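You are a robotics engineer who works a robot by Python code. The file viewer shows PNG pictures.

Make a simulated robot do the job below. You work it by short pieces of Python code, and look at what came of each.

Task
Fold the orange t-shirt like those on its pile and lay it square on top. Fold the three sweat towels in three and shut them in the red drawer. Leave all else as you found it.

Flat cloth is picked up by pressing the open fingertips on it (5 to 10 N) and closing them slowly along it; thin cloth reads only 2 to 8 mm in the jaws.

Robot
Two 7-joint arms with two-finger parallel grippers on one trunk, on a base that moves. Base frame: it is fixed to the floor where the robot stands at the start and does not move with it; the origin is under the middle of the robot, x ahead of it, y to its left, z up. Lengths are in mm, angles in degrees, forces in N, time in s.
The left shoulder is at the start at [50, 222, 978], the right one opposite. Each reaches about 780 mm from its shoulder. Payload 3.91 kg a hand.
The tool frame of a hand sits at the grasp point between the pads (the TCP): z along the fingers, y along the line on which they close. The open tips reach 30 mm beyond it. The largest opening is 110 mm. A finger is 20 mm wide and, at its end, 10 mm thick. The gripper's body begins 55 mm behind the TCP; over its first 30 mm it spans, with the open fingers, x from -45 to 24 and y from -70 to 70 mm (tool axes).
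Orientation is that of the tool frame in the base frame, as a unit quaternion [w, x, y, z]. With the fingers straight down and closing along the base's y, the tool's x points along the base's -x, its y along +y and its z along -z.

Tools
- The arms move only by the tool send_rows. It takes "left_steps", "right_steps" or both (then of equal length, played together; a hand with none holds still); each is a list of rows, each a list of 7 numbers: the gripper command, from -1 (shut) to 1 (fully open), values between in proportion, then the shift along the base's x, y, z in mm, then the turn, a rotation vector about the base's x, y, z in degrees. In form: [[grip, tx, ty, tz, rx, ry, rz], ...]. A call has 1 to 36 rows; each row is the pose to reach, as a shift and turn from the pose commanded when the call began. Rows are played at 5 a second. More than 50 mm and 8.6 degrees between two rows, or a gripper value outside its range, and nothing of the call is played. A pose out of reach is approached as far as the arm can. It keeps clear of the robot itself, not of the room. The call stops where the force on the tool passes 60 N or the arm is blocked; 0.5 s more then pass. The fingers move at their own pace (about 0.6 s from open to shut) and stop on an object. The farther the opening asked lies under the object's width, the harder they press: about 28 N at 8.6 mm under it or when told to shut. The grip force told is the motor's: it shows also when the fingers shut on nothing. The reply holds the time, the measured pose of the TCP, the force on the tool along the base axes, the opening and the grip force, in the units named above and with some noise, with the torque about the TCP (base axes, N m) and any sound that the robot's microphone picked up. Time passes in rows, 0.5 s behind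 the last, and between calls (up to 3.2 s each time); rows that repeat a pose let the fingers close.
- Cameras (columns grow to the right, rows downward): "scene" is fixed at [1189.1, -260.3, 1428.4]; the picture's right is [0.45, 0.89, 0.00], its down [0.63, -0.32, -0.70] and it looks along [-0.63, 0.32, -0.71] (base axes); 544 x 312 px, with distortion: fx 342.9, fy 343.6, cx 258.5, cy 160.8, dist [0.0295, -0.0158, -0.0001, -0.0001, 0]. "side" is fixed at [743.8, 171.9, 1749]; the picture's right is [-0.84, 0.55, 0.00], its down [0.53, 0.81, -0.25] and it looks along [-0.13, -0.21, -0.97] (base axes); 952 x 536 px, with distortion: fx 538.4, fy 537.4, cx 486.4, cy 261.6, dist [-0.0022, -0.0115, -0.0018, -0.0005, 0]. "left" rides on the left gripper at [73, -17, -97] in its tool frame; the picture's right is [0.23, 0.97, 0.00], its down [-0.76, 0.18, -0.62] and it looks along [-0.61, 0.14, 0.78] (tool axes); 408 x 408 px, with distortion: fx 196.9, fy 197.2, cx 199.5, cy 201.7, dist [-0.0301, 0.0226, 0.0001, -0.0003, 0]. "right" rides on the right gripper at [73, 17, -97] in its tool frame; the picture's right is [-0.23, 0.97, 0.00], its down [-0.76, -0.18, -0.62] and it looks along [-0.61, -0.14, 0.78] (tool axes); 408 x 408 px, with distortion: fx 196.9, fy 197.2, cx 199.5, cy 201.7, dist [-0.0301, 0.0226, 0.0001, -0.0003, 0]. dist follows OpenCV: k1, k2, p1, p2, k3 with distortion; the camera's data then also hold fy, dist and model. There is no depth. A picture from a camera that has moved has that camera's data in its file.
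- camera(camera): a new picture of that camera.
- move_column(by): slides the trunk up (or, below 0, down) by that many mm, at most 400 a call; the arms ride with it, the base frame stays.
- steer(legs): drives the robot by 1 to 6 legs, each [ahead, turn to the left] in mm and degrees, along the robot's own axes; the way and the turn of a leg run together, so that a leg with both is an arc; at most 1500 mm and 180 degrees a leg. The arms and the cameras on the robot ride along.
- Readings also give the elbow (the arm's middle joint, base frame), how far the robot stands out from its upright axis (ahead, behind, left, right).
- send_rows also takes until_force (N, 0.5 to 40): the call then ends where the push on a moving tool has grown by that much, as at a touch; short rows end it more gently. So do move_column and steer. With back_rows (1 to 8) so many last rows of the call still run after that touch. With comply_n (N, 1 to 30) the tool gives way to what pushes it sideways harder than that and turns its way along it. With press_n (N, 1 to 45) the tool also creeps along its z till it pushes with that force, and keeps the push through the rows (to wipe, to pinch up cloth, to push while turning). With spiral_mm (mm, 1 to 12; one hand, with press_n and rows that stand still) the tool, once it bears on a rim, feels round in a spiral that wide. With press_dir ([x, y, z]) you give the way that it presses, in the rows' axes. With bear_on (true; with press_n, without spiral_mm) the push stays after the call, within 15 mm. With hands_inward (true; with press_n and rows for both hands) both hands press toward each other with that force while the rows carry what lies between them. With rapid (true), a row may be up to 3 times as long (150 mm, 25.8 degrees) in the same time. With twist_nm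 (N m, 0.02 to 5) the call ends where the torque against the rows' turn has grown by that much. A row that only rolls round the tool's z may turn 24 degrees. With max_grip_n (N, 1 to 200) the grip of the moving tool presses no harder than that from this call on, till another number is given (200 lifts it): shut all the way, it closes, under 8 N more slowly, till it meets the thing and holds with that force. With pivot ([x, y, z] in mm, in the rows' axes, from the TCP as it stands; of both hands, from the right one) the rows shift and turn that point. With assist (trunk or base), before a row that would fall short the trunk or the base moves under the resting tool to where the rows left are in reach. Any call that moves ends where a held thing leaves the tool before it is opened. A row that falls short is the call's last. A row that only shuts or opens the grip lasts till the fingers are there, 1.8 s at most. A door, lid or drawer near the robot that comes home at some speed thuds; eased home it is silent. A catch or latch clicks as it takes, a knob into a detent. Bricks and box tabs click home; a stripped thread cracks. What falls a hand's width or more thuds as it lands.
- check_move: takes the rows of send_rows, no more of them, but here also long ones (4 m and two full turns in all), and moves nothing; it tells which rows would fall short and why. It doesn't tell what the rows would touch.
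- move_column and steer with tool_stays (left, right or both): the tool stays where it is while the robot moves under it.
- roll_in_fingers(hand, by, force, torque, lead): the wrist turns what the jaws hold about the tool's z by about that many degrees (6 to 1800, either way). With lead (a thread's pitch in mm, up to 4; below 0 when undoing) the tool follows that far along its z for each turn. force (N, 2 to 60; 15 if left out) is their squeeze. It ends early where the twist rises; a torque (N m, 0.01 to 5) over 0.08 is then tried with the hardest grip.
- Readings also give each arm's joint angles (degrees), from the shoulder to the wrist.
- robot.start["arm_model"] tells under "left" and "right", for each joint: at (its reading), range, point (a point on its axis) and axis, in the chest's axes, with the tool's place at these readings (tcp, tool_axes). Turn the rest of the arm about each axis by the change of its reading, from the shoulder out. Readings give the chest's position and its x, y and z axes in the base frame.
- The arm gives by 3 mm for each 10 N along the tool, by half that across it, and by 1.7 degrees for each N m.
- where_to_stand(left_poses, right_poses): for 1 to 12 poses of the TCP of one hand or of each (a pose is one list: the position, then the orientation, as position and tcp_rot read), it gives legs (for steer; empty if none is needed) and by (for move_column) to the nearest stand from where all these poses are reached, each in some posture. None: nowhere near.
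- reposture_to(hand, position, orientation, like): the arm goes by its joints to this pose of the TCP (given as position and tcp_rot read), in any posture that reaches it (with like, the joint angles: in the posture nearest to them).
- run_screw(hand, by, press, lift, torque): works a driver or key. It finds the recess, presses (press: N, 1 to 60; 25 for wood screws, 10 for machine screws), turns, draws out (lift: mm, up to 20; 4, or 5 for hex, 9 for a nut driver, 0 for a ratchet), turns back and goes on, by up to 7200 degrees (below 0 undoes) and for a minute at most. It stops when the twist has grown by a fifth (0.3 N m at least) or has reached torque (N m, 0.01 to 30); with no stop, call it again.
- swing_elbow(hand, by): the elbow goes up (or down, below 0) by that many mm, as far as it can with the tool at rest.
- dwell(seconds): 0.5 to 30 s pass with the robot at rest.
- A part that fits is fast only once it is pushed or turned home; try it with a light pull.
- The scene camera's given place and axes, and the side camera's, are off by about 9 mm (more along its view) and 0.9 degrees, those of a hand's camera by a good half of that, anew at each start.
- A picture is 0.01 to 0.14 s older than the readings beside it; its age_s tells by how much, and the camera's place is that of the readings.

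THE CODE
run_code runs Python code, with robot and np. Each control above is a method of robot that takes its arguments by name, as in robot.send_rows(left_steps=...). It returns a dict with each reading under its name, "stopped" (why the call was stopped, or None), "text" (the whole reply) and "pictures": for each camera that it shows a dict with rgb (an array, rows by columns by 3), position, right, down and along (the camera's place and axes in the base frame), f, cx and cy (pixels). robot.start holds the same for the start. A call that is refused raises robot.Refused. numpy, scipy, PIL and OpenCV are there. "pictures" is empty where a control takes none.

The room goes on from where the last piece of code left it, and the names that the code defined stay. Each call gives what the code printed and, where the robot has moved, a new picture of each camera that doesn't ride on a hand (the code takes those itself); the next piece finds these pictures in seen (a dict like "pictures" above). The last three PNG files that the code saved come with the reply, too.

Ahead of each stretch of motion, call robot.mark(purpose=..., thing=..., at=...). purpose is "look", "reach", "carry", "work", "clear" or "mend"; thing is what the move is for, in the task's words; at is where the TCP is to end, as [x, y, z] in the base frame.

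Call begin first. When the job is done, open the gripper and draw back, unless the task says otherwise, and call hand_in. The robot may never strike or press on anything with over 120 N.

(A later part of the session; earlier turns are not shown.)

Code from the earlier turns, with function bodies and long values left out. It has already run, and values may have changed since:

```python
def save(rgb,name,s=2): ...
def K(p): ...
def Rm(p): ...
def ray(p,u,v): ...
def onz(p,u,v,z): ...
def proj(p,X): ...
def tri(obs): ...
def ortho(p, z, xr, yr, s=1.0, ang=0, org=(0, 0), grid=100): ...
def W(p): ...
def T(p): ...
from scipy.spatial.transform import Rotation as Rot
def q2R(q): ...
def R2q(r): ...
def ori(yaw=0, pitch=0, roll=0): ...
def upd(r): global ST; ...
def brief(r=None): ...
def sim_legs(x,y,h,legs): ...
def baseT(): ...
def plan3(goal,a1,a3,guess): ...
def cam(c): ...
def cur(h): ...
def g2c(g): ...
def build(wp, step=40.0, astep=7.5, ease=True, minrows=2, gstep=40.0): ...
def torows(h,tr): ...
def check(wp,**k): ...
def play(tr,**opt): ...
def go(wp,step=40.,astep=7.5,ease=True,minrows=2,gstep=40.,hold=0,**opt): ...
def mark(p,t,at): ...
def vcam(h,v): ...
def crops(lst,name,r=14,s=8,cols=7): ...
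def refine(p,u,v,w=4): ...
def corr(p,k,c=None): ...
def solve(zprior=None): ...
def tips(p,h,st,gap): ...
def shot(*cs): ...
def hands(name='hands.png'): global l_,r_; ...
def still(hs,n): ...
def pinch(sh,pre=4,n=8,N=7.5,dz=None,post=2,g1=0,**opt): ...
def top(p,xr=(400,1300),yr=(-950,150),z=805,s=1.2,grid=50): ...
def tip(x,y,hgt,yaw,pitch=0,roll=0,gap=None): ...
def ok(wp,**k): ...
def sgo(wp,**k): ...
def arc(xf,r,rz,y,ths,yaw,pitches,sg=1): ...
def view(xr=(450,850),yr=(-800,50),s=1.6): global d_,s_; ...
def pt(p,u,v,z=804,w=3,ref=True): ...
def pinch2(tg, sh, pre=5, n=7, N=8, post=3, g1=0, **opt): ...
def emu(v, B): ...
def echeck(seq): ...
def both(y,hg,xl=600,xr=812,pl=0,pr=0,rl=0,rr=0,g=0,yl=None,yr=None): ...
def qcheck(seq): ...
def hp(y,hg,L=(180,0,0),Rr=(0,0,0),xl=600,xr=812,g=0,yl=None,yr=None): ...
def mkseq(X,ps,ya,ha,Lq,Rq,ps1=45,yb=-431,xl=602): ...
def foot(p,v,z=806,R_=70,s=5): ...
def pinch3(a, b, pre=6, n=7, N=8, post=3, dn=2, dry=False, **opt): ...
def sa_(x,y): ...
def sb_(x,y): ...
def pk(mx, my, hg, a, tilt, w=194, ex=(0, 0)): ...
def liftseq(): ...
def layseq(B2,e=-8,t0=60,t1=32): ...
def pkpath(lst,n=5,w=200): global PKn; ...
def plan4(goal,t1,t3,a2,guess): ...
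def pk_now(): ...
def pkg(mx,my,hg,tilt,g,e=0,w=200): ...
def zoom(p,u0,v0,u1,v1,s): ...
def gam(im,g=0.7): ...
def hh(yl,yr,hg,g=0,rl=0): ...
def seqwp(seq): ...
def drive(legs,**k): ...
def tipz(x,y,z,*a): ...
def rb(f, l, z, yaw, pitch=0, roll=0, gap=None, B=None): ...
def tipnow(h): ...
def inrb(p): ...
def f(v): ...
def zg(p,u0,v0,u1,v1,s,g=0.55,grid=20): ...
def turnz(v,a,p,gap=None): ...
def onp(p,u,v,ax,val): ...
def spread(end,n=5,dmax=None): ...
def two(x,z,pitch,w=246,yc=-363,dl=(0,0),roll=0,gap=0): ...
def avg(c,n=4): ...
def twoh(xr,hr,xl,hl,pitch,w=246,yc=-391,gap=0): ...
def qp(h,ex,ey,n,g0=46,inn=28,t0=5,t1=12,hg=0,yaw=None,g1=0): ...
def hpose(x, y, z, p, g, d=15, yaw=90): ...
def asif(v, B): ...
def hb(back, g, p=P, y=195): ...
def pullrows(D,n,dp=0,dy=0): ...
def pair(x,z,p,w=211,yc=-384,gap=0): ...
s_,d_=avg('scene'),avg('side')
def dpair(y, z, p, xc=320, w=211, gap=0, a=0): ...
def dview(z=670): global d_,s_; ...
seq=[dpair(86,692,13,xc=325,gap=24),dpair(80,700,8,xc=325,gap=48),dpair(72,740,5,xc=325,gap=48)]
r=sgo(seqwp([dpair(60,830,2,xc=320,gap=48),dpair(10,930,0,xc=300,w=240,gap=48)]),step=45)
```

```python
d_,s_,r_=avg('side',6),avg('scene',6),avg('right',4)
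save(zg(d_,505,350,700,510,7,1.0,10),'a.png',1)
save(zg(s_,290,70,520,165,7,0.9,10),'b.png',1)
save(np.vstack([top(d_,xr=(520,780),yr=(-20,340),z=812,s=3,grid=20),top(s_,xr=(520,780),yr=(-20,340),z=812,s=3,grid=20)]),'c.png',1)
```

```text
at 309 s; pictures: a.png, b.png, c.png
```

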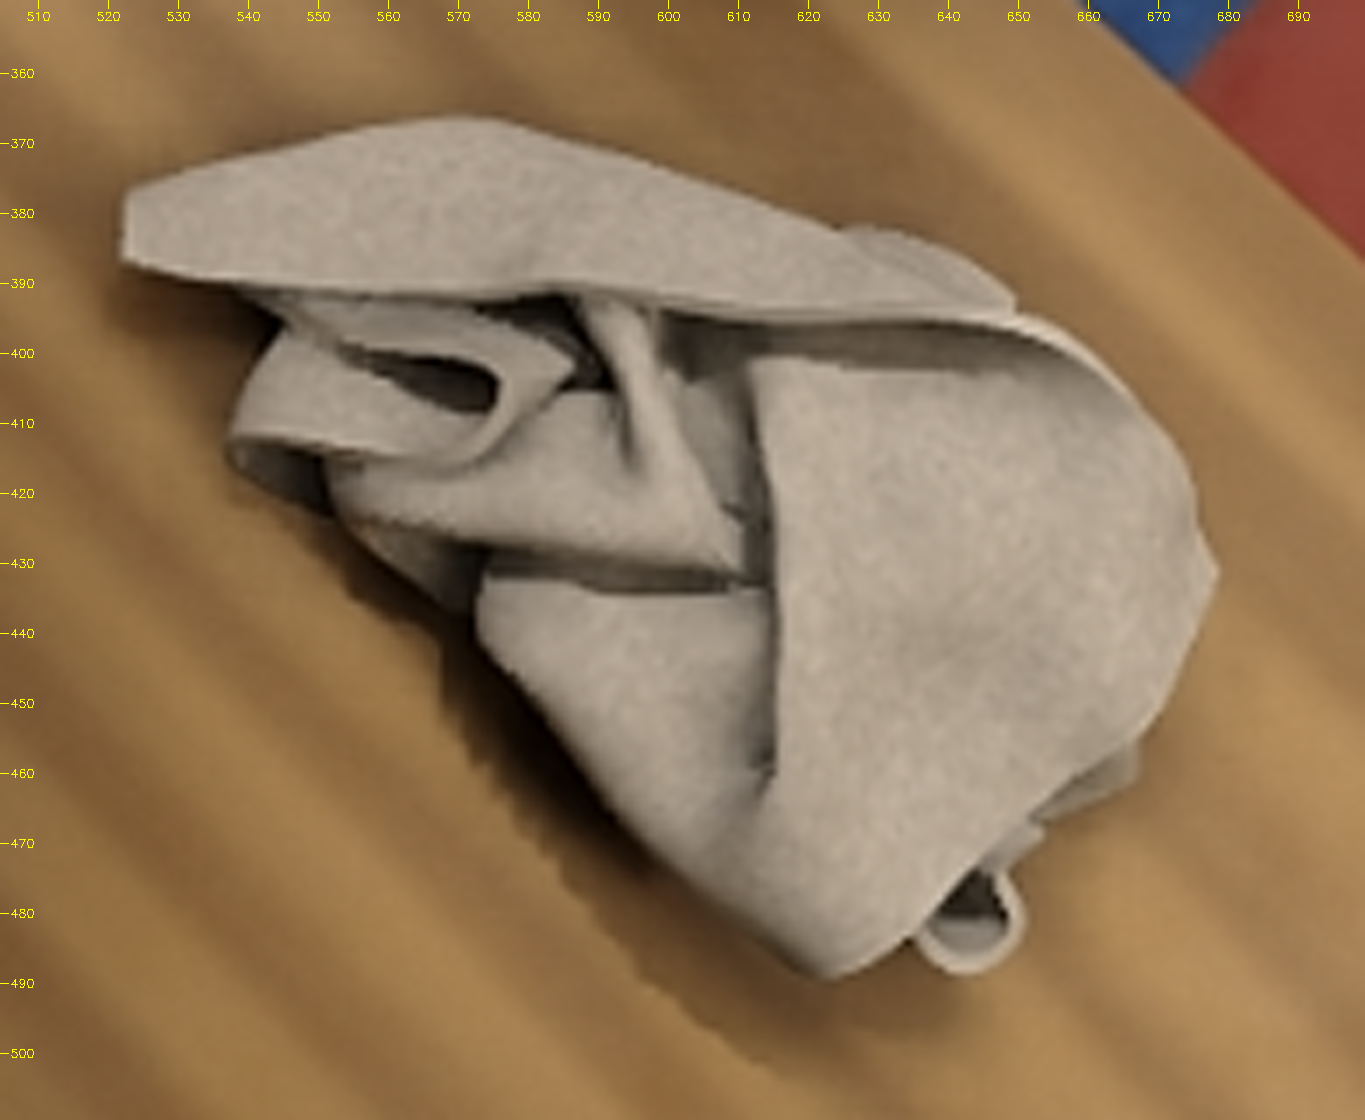

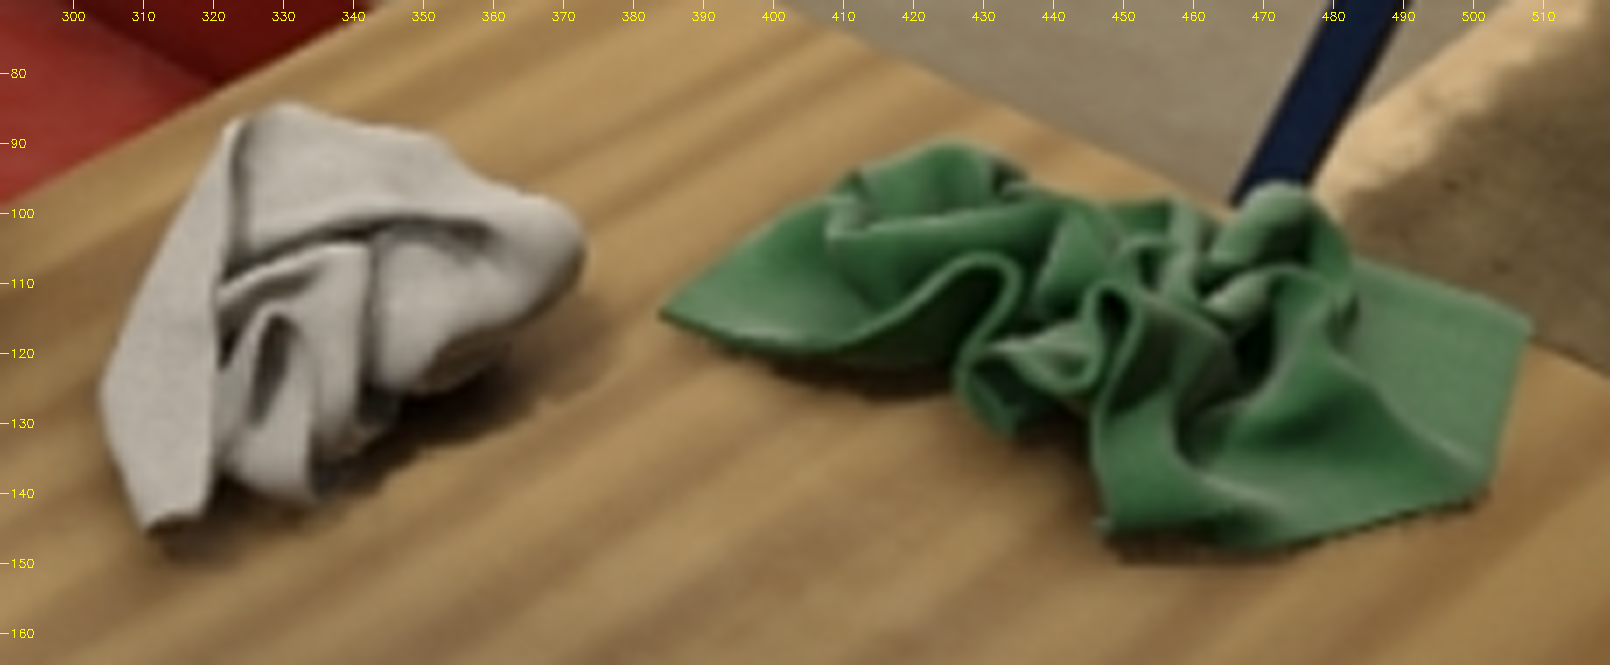

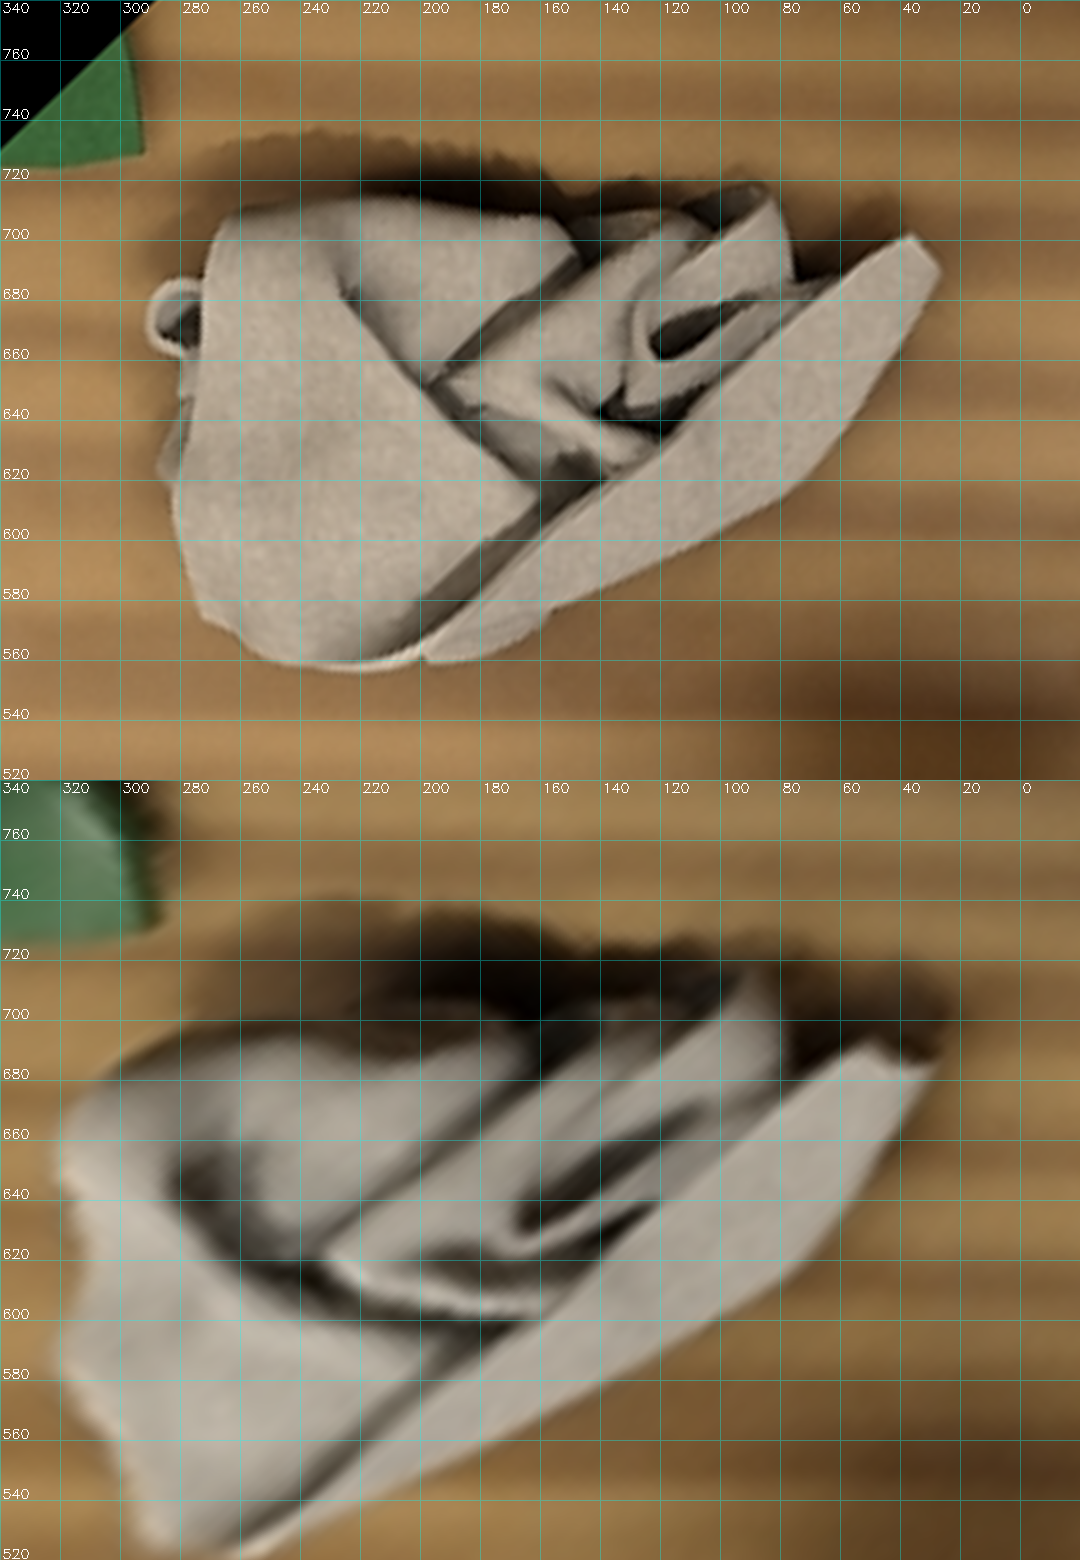

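```python
save(zg(r_,225,165,408,275,7,1.0,10),'a.png',1)
for n,o in [('tipA',[(d_,522.5,386.5),(s_,318,143)]),('tipB',[(d_,523,377),(s_,310.5,145)]),('top',[(d_,612,401),(s_,324,106)]),('p1',[(d_,678,431),(r_,402,200)]),('p2',[(d_,649,392),(r_,343,188)]),('loop',[(d_,575,408),(s_,329,114.5)]),('left',[(d_,623,489),(s_,372,104)]),('green',[(d_,627,513),(s_,384,114.5)])]:
    X,e=tri(o);print(n,np.round(T(X)),e)
```

```text
tipA [703.  37. 827.] [0.4, 0.4]
tipB [689.  26. 817.] [0.7, 0.7]
top [617. 155. 840.] [1.9, 1.9]
p1 [578. 267. 830.] [0.7, 0.7]
p2 [558. 199. 806.] [1.3, 1.3]
loop [668. 116. 859.] [3.1, 3.1]
left [707. 253. 852.] [1.8, 1.8]
green [729. 294. 808.] [0.1, 0.1]
at 309 s; pictures: a.png
```

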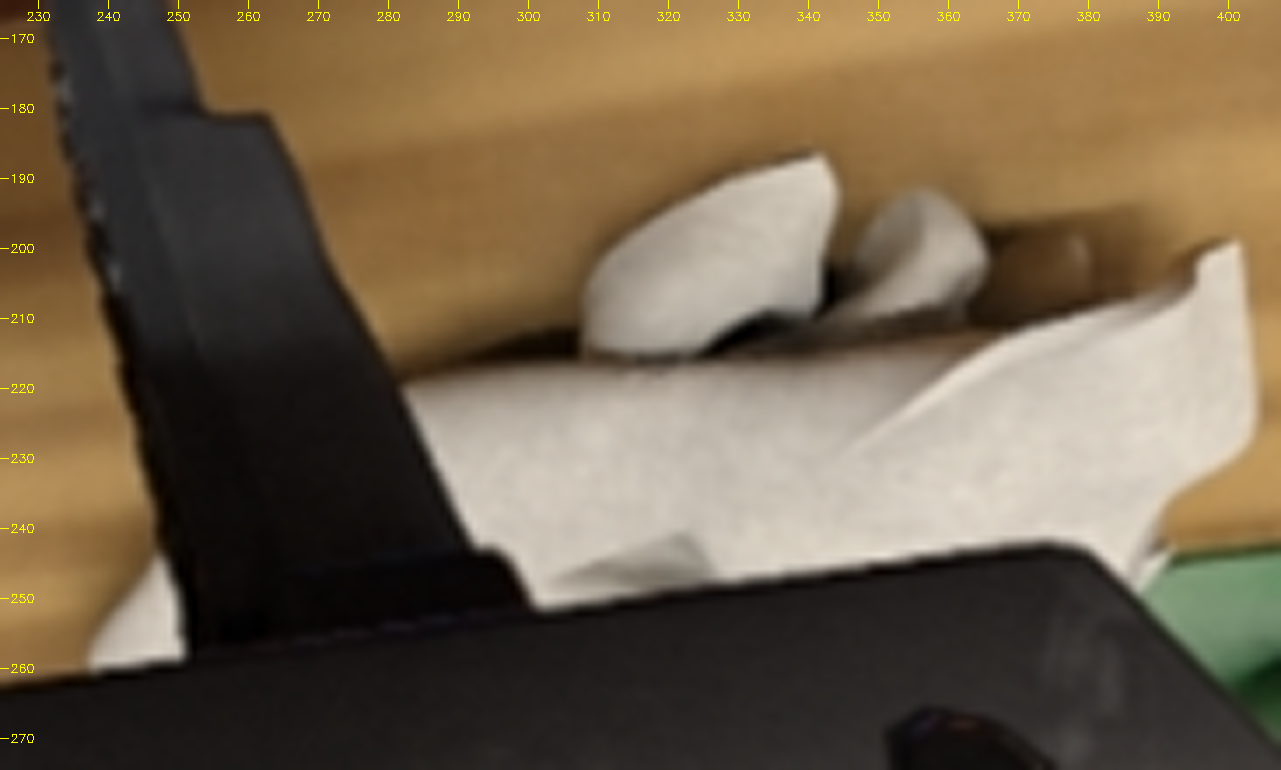

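```python
mark('reach','white sweat towel',tip(690,40,10,180))
drive([[24,-baseT()[2]]])
sgo({'left':[tip(690,-120,105,108,0,0,46),tip(700,-15,70,130,0,0,46)]},step=42)
l_=avg('left');save(l_['rgb'],'a.png',2.5)
```

```text
t=313.0 stopped=None
 left: T=[ 667.3 -255.6  959.4] F=[ 0.8  0.8 -0.9] gap=48.3 gf=0.1 q=[69, 34, -81, 111, -107, 93, -14] elb=[ 573.   17. 1139.]
 right: T=[ 673.6 -495.5  959.2] F=[-1.4 -0.7  0.9] gap=47.6 gf=0.1 q=[95, 40, -112, 114, -94, 71, -17] elb=[ 582. -754. 1242.]
 base T=[ 285.4 -356.7] hd=1.1 chest z=1228.5 out=[440.0, 290.0, 430.0, 470.0]
8 rows: every row is in reach
t=315.0 stopped=None
 left: T=[700.5 -15.1 902. ] F=[ 0.3  0.3 -2.2] gap=45.3 gf=0.0 q=[59, 64, -76, 99, -106, 78, -16] elb=[ 458.  127. 1157.]
 right: T=[ 673.5 -495.9  959.1] F=[-1.5 -0.8  0.3] gap=47.6 gf=0.1 q=[95, 40, -112, 114, -94, 71, -17] elb=[ 582. -754. 1242.]
 base T=[ 285.4 -356.7] hd=1.1 chest z=1228.5 out=[500.0, 290.0, 550.0, 470.0]
at 315 s; pictures: scene, side, a.png
```

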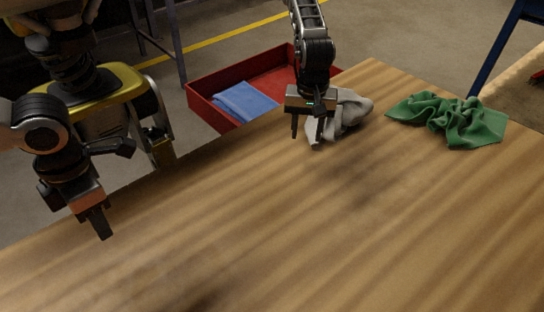

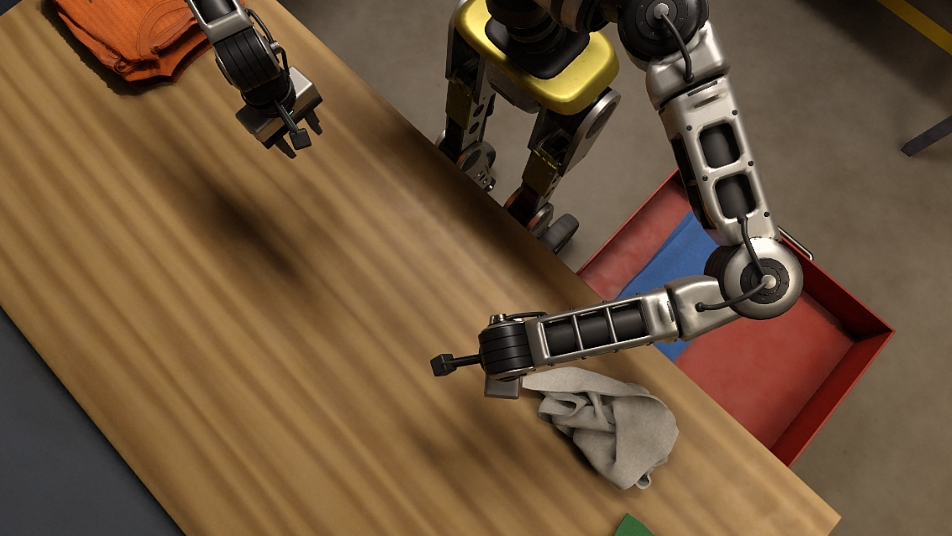

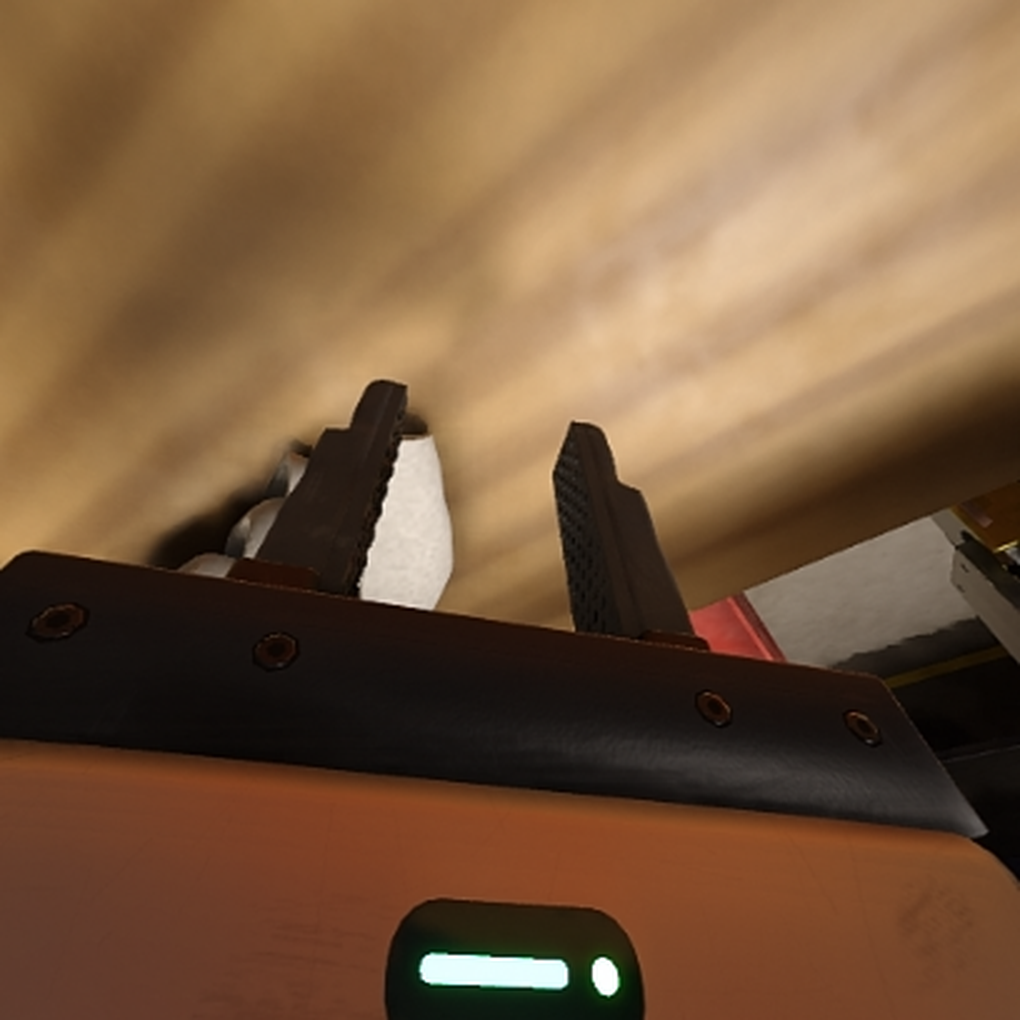

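```python
sgo({'left':[tip(700,28,40,132,0,0,52)]},step=25)
l_=avg('left');save(zg(l_,110,100,290,260,7,1.0,10),'a.png',1)
```

```text
4 rows: every row is in reach
t=316.2 stopped=None
 left: T=[699.5  28.  871.9] F=[ 1.3  0.2 -0.7] gap=52.2 gf=0.0 q=[56, 66, -77, 92, -105, 72, -22] elb=[ 446.  132. 1154.]
 right: T=[ 673.5 -495.8  959.1] F=[-1.3 -0.9  0.3] gap=47.6 gf=0.2 q=[95, 40, -112, 114, -94, 71, -17] elb=[ 582. -754. 1242.]
 base T=[ 285.5 -356.7] hd=1.1 chest z=1228.5 out=[510.0, 290.0, 550.0, 470.0]
at 316 s; pictures: scene, side, a.png
```

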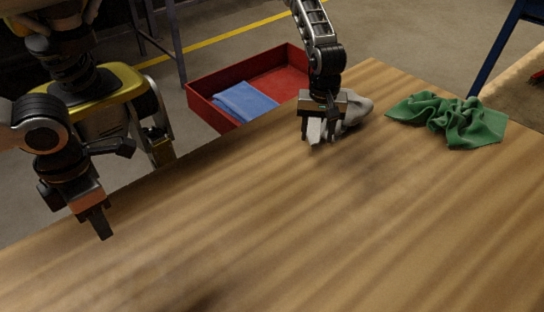

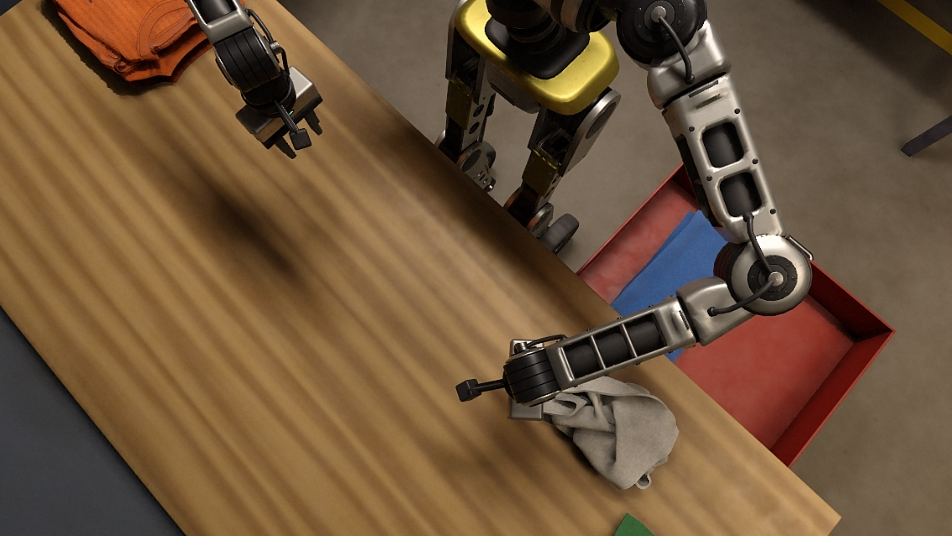

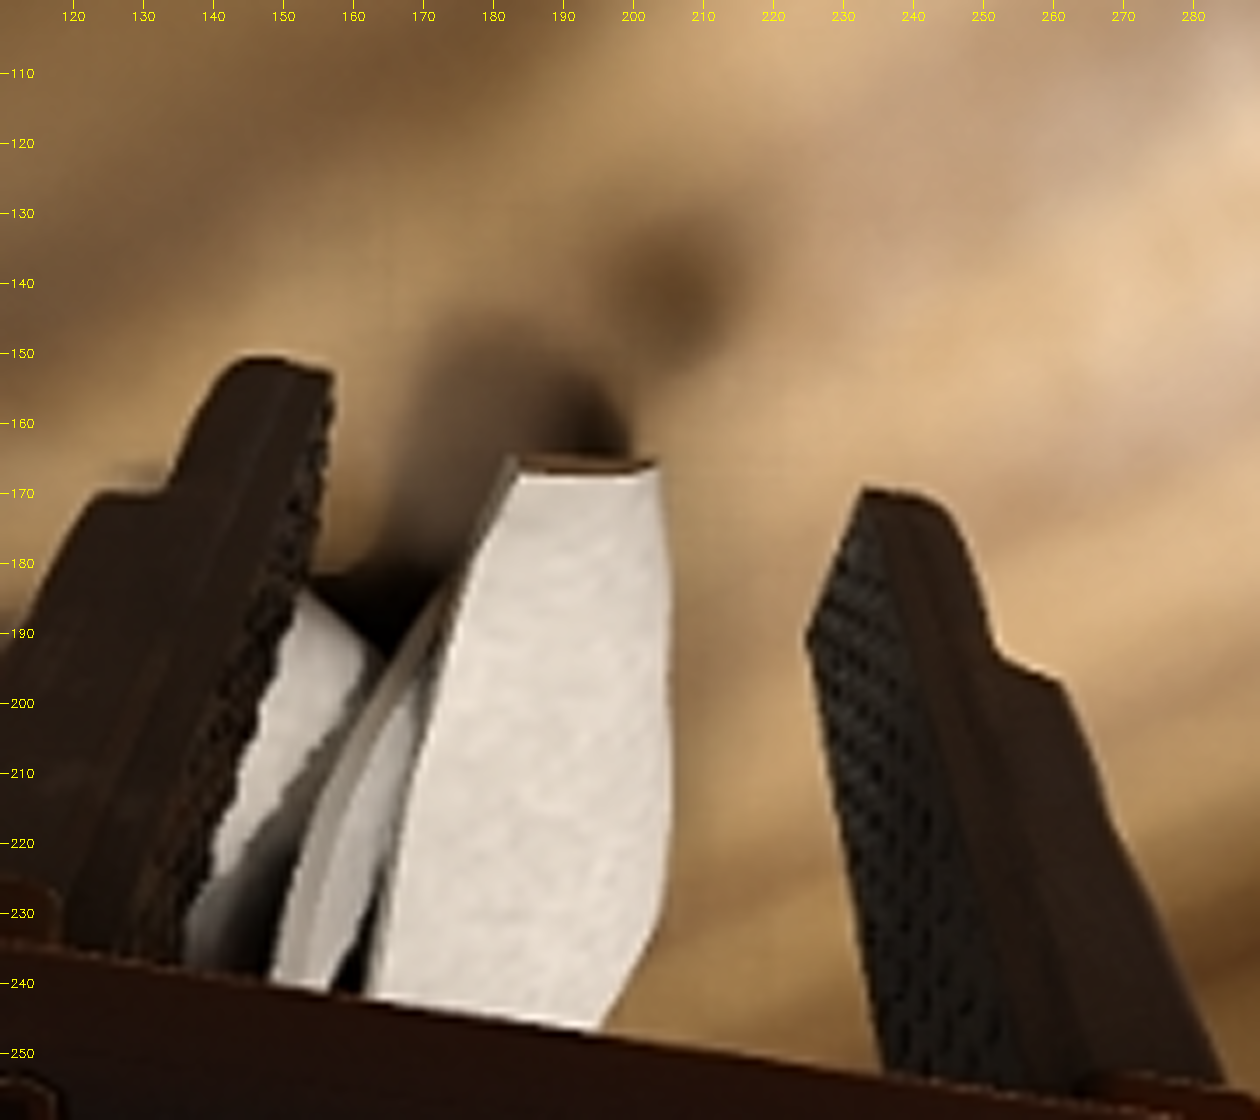

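```python
A_,e=tri([(d_,522.5,386.5),(s_,318,143),(l_,183.5,166.5)]);A_=T(A_);print(A_,e)
B_,e=tri([(d_,523,377),(s_,310.5,145),(l_,203.5,166)]);B_=T(B_);print(B_,e)
for z in (825,830,835): print(z,onp(l_,174,188,2,z),onp(l_,166,220,2,z),onp(d_,538,390,2,z),onp(d_,560,391,2,z))
def rpose(p,R,g,yawref):
    ro,pi,ya=R.as_euler('XYZ',degrees=True);ya+=360*np.round((yawref-ya)/360);return tipz(*p,ya,-pi,ro,g)
ang=np.radians(-138);uu=np.array([np.cos(ang),np.sin(ang),0]);bk=np.array([-0.67,0.74,0]);t=30
Rg=Rot.from_rotvec(np.radians(t)*np.cross(uu,[0,0,1]))*Rot.from_euler('z',132,degrees=True)
ax=Rg.apply([0,0,-1.]);print(ax)
pc=A_+12*uu+12*bk;pc[2]=816
gp=[rpose(pc-32*ax,Rg,26,132),rpose(pc,Rg,24,132)];print(np.round(gp,1))
check({'left':gp},step=15)
```

```text
[702.9  37.  827.5] [0.6, 0.3, 0.5]
[689.2  26.6 816.7] [0.7, 0.8, 0.5]
825 [689.8  58.6 825. ] [664.1  90.5 825. ] [688.6  58.9 825. ] [664.4  86.3 825. ]
830 [692.1  56.  830. ] [667.3  86.8 830. ] [689.   58.6 830. ] [664.9  85.8 830. ]
835 [694.5  53.4 835. ] [670.5  83.1 835. ] [689.4  58.3 835. ] [665.4  85.4 835. ]
[-0.4 -0.3 -0.9]
[[709.   58.6 869.7 136.1 -21.8 -21.1  26. ]
 [697.1  47.9 842.  136.1 -21.8 -21.1  24. ]]
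8 rows: every row is in reach
at 316 s; pictures: scene, side
```

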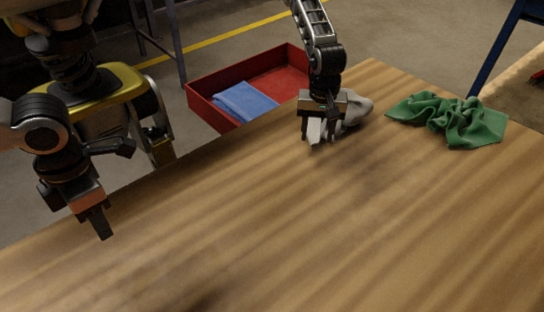

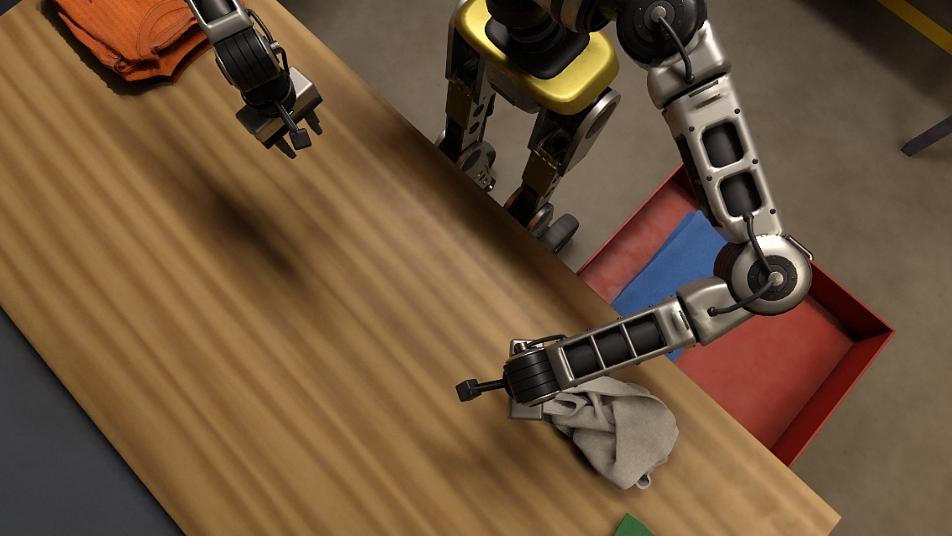

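```python
mark('reach','white sweat towel',gp[-1])
sgo({'left':gp},step=15)
l_=avg('left');s_=avg('scene');save(np.hstack([zg(l_,120,110,270,260,6,1.0,10),zg(s_,275,85,365,175,10,0.8,10)]),'a.png',1)
```

```text
8 rows: every row is in reach
t=318.2 stopped=None
 left: T=[696.4  47.9 842.2] F=[ 2.4 -0.   0.9] gap=24.3 gf=0.1 q=[56, 50, -74, 51, -81, 92, -53] elb=[ 501.   86. 1118.]
 right: T=[ 673.4 -495.8  959.2] F=[-2.2 -0.4  0.4] gap=47.6 gf=0.0 q=[95, 40, -112, 114, -94, 71, -17] elb=[ 582. -754. 1242.]
 base T=[ 285.4 -356.7] hd=1.1 chest z=1228.5 out=[540.0, 290.0, 510.0, 470.0]
at 318 s; pictures: scene, side, a.png
```

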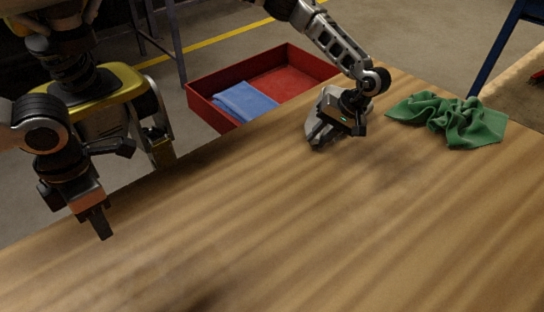

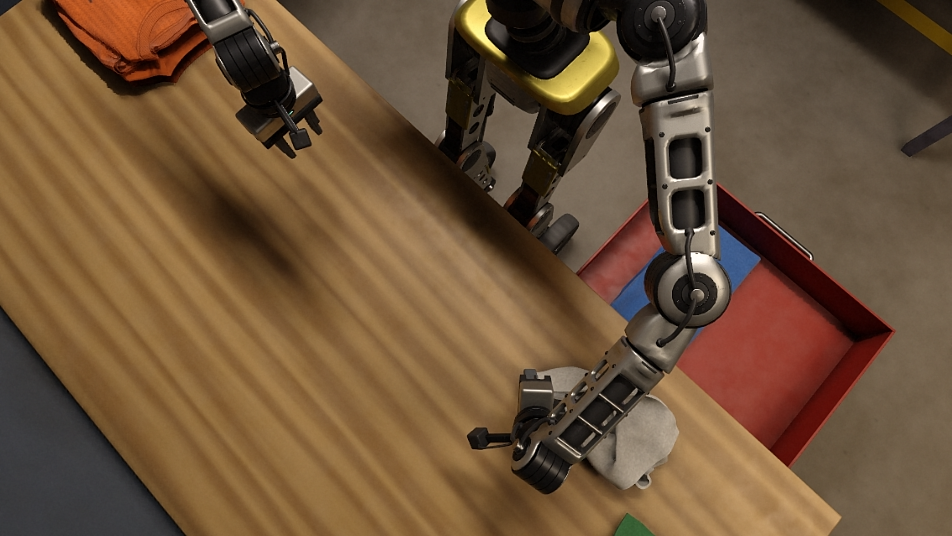

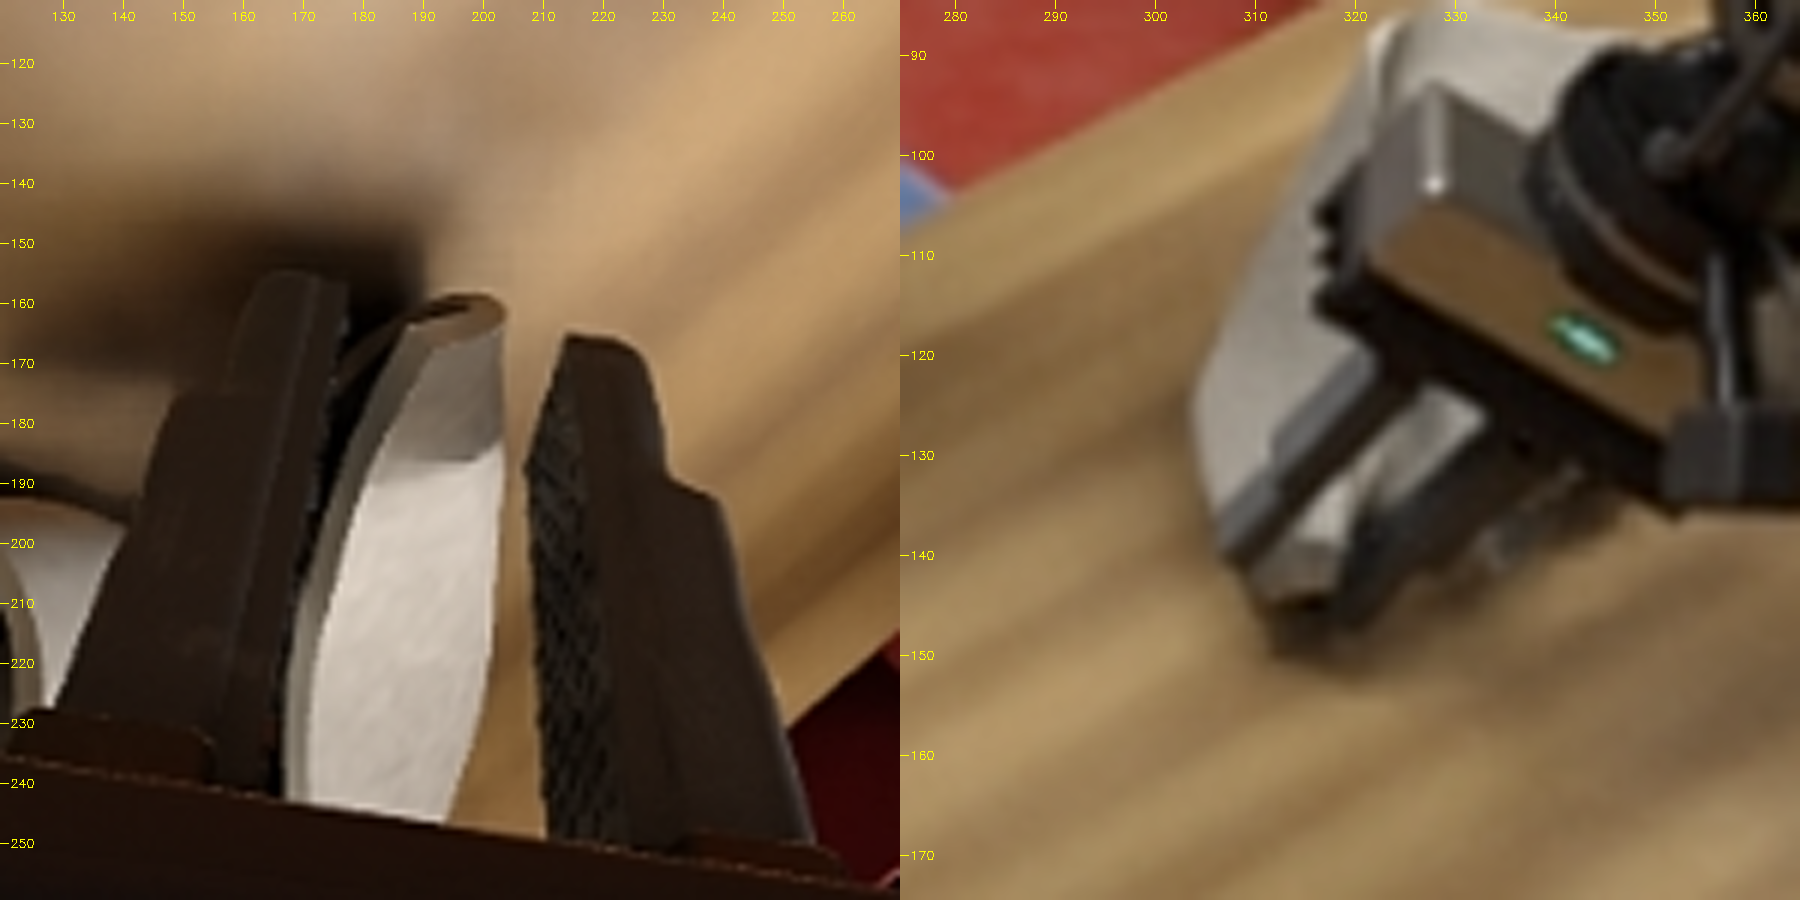

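```python
mark('carry','white sweat towel',tipz(765,-340,1430,135,42))
go({'left':[[None]*6+[0]]},minrows=3,ease=False)
sgo({'left':[tipz(685,35,850,136,-18,-17,0),tipz(690,10,980,136,0,-5,0),tipz(715,-90,1170,135,18,0,0),tipz(745,-220,1340,135,34,0,0),tipz(765,-340,1430,135,42,0,0)]},step=40)
hands()
```

```text
t=319.1 stopped=None
 left: T=[696.5  48.  842.4] F=[ 2.3 -0.1  0.8] gap=2.8 gf=26.6 q=[56, 50, -74, 51, -81, 92, -53] elb=[ 501.   86. 1118.]
 right: T=[ 673.4 -495.8  959.2] F=[-2.1 -0.4  0.5] gap=47.6 gf=0.0 q=[95, 40, -112, 114, -94, 71, -17] elb=[ 582. -754. 1242.]
 base T=[ 285.4 -356.7] hd=1.1 chest z=1228.5 out=[540.0, 290.0, 510.0, 470.0]
20 rows: every row is in reach
t=323.6 stopped=None
 left: T=[ 745.  -340.3 1452.1] F=[-1.3  2.6 -2.8] gap=2.8 gf=26.1 q=[136, 8, -79, 68, -90, 102, 15] elb=[ 537. -108. 1444.]
 right: T=[ 673.6 -495.6  959.2] F=[-2.3 -0.2  0.8] gap=47.6 gf=0.0 q=[95, 40, -112, 114, -94, 71, -17] elb=[ 582. -754. 1242.]
 base T=[ 285.4 -356.7] hd=1.1 chest z=1228.3 out=[490.0, 290.0, 310.0, 470.0]
at 324 s; pictures: scene, side, hands.png
```

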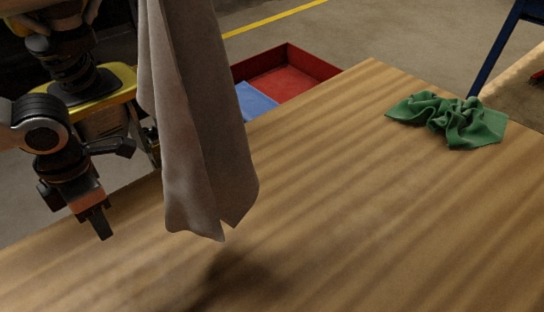

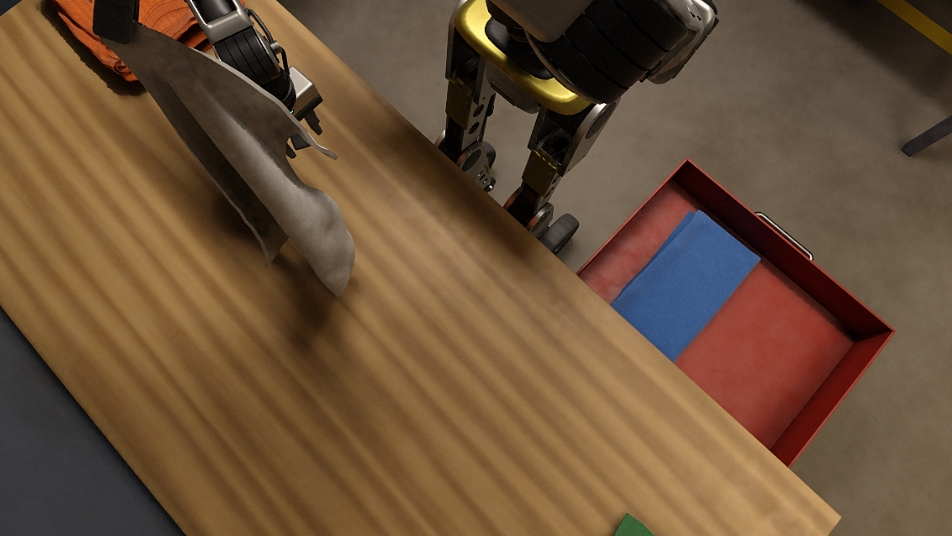

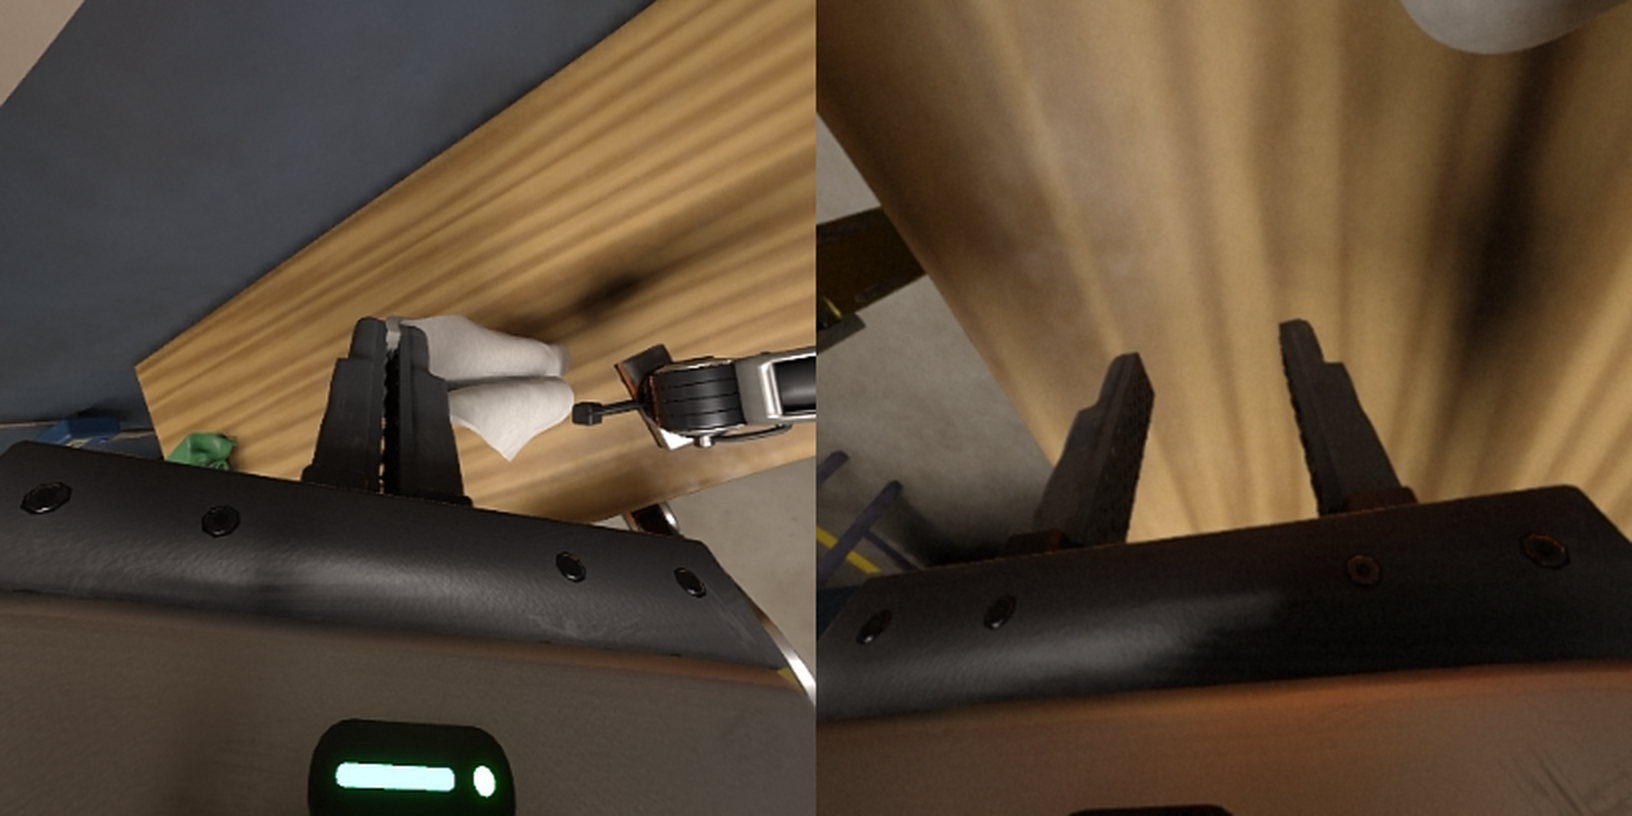

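```python
l_,s_,d_=avg('left',2),avg('scene',2),avg('side',2)
save(zg(s_,110,0,290,260,4,0.6),'a.png',1)
save(zg(d_,80,0,380,310,4,0.7),'b.png',1)
save(zg(l_,170,130,320,250,6,1.0,10),'c.png',1)
```

```text
at 328 s; pictures: a.png, b.png, c.png
```

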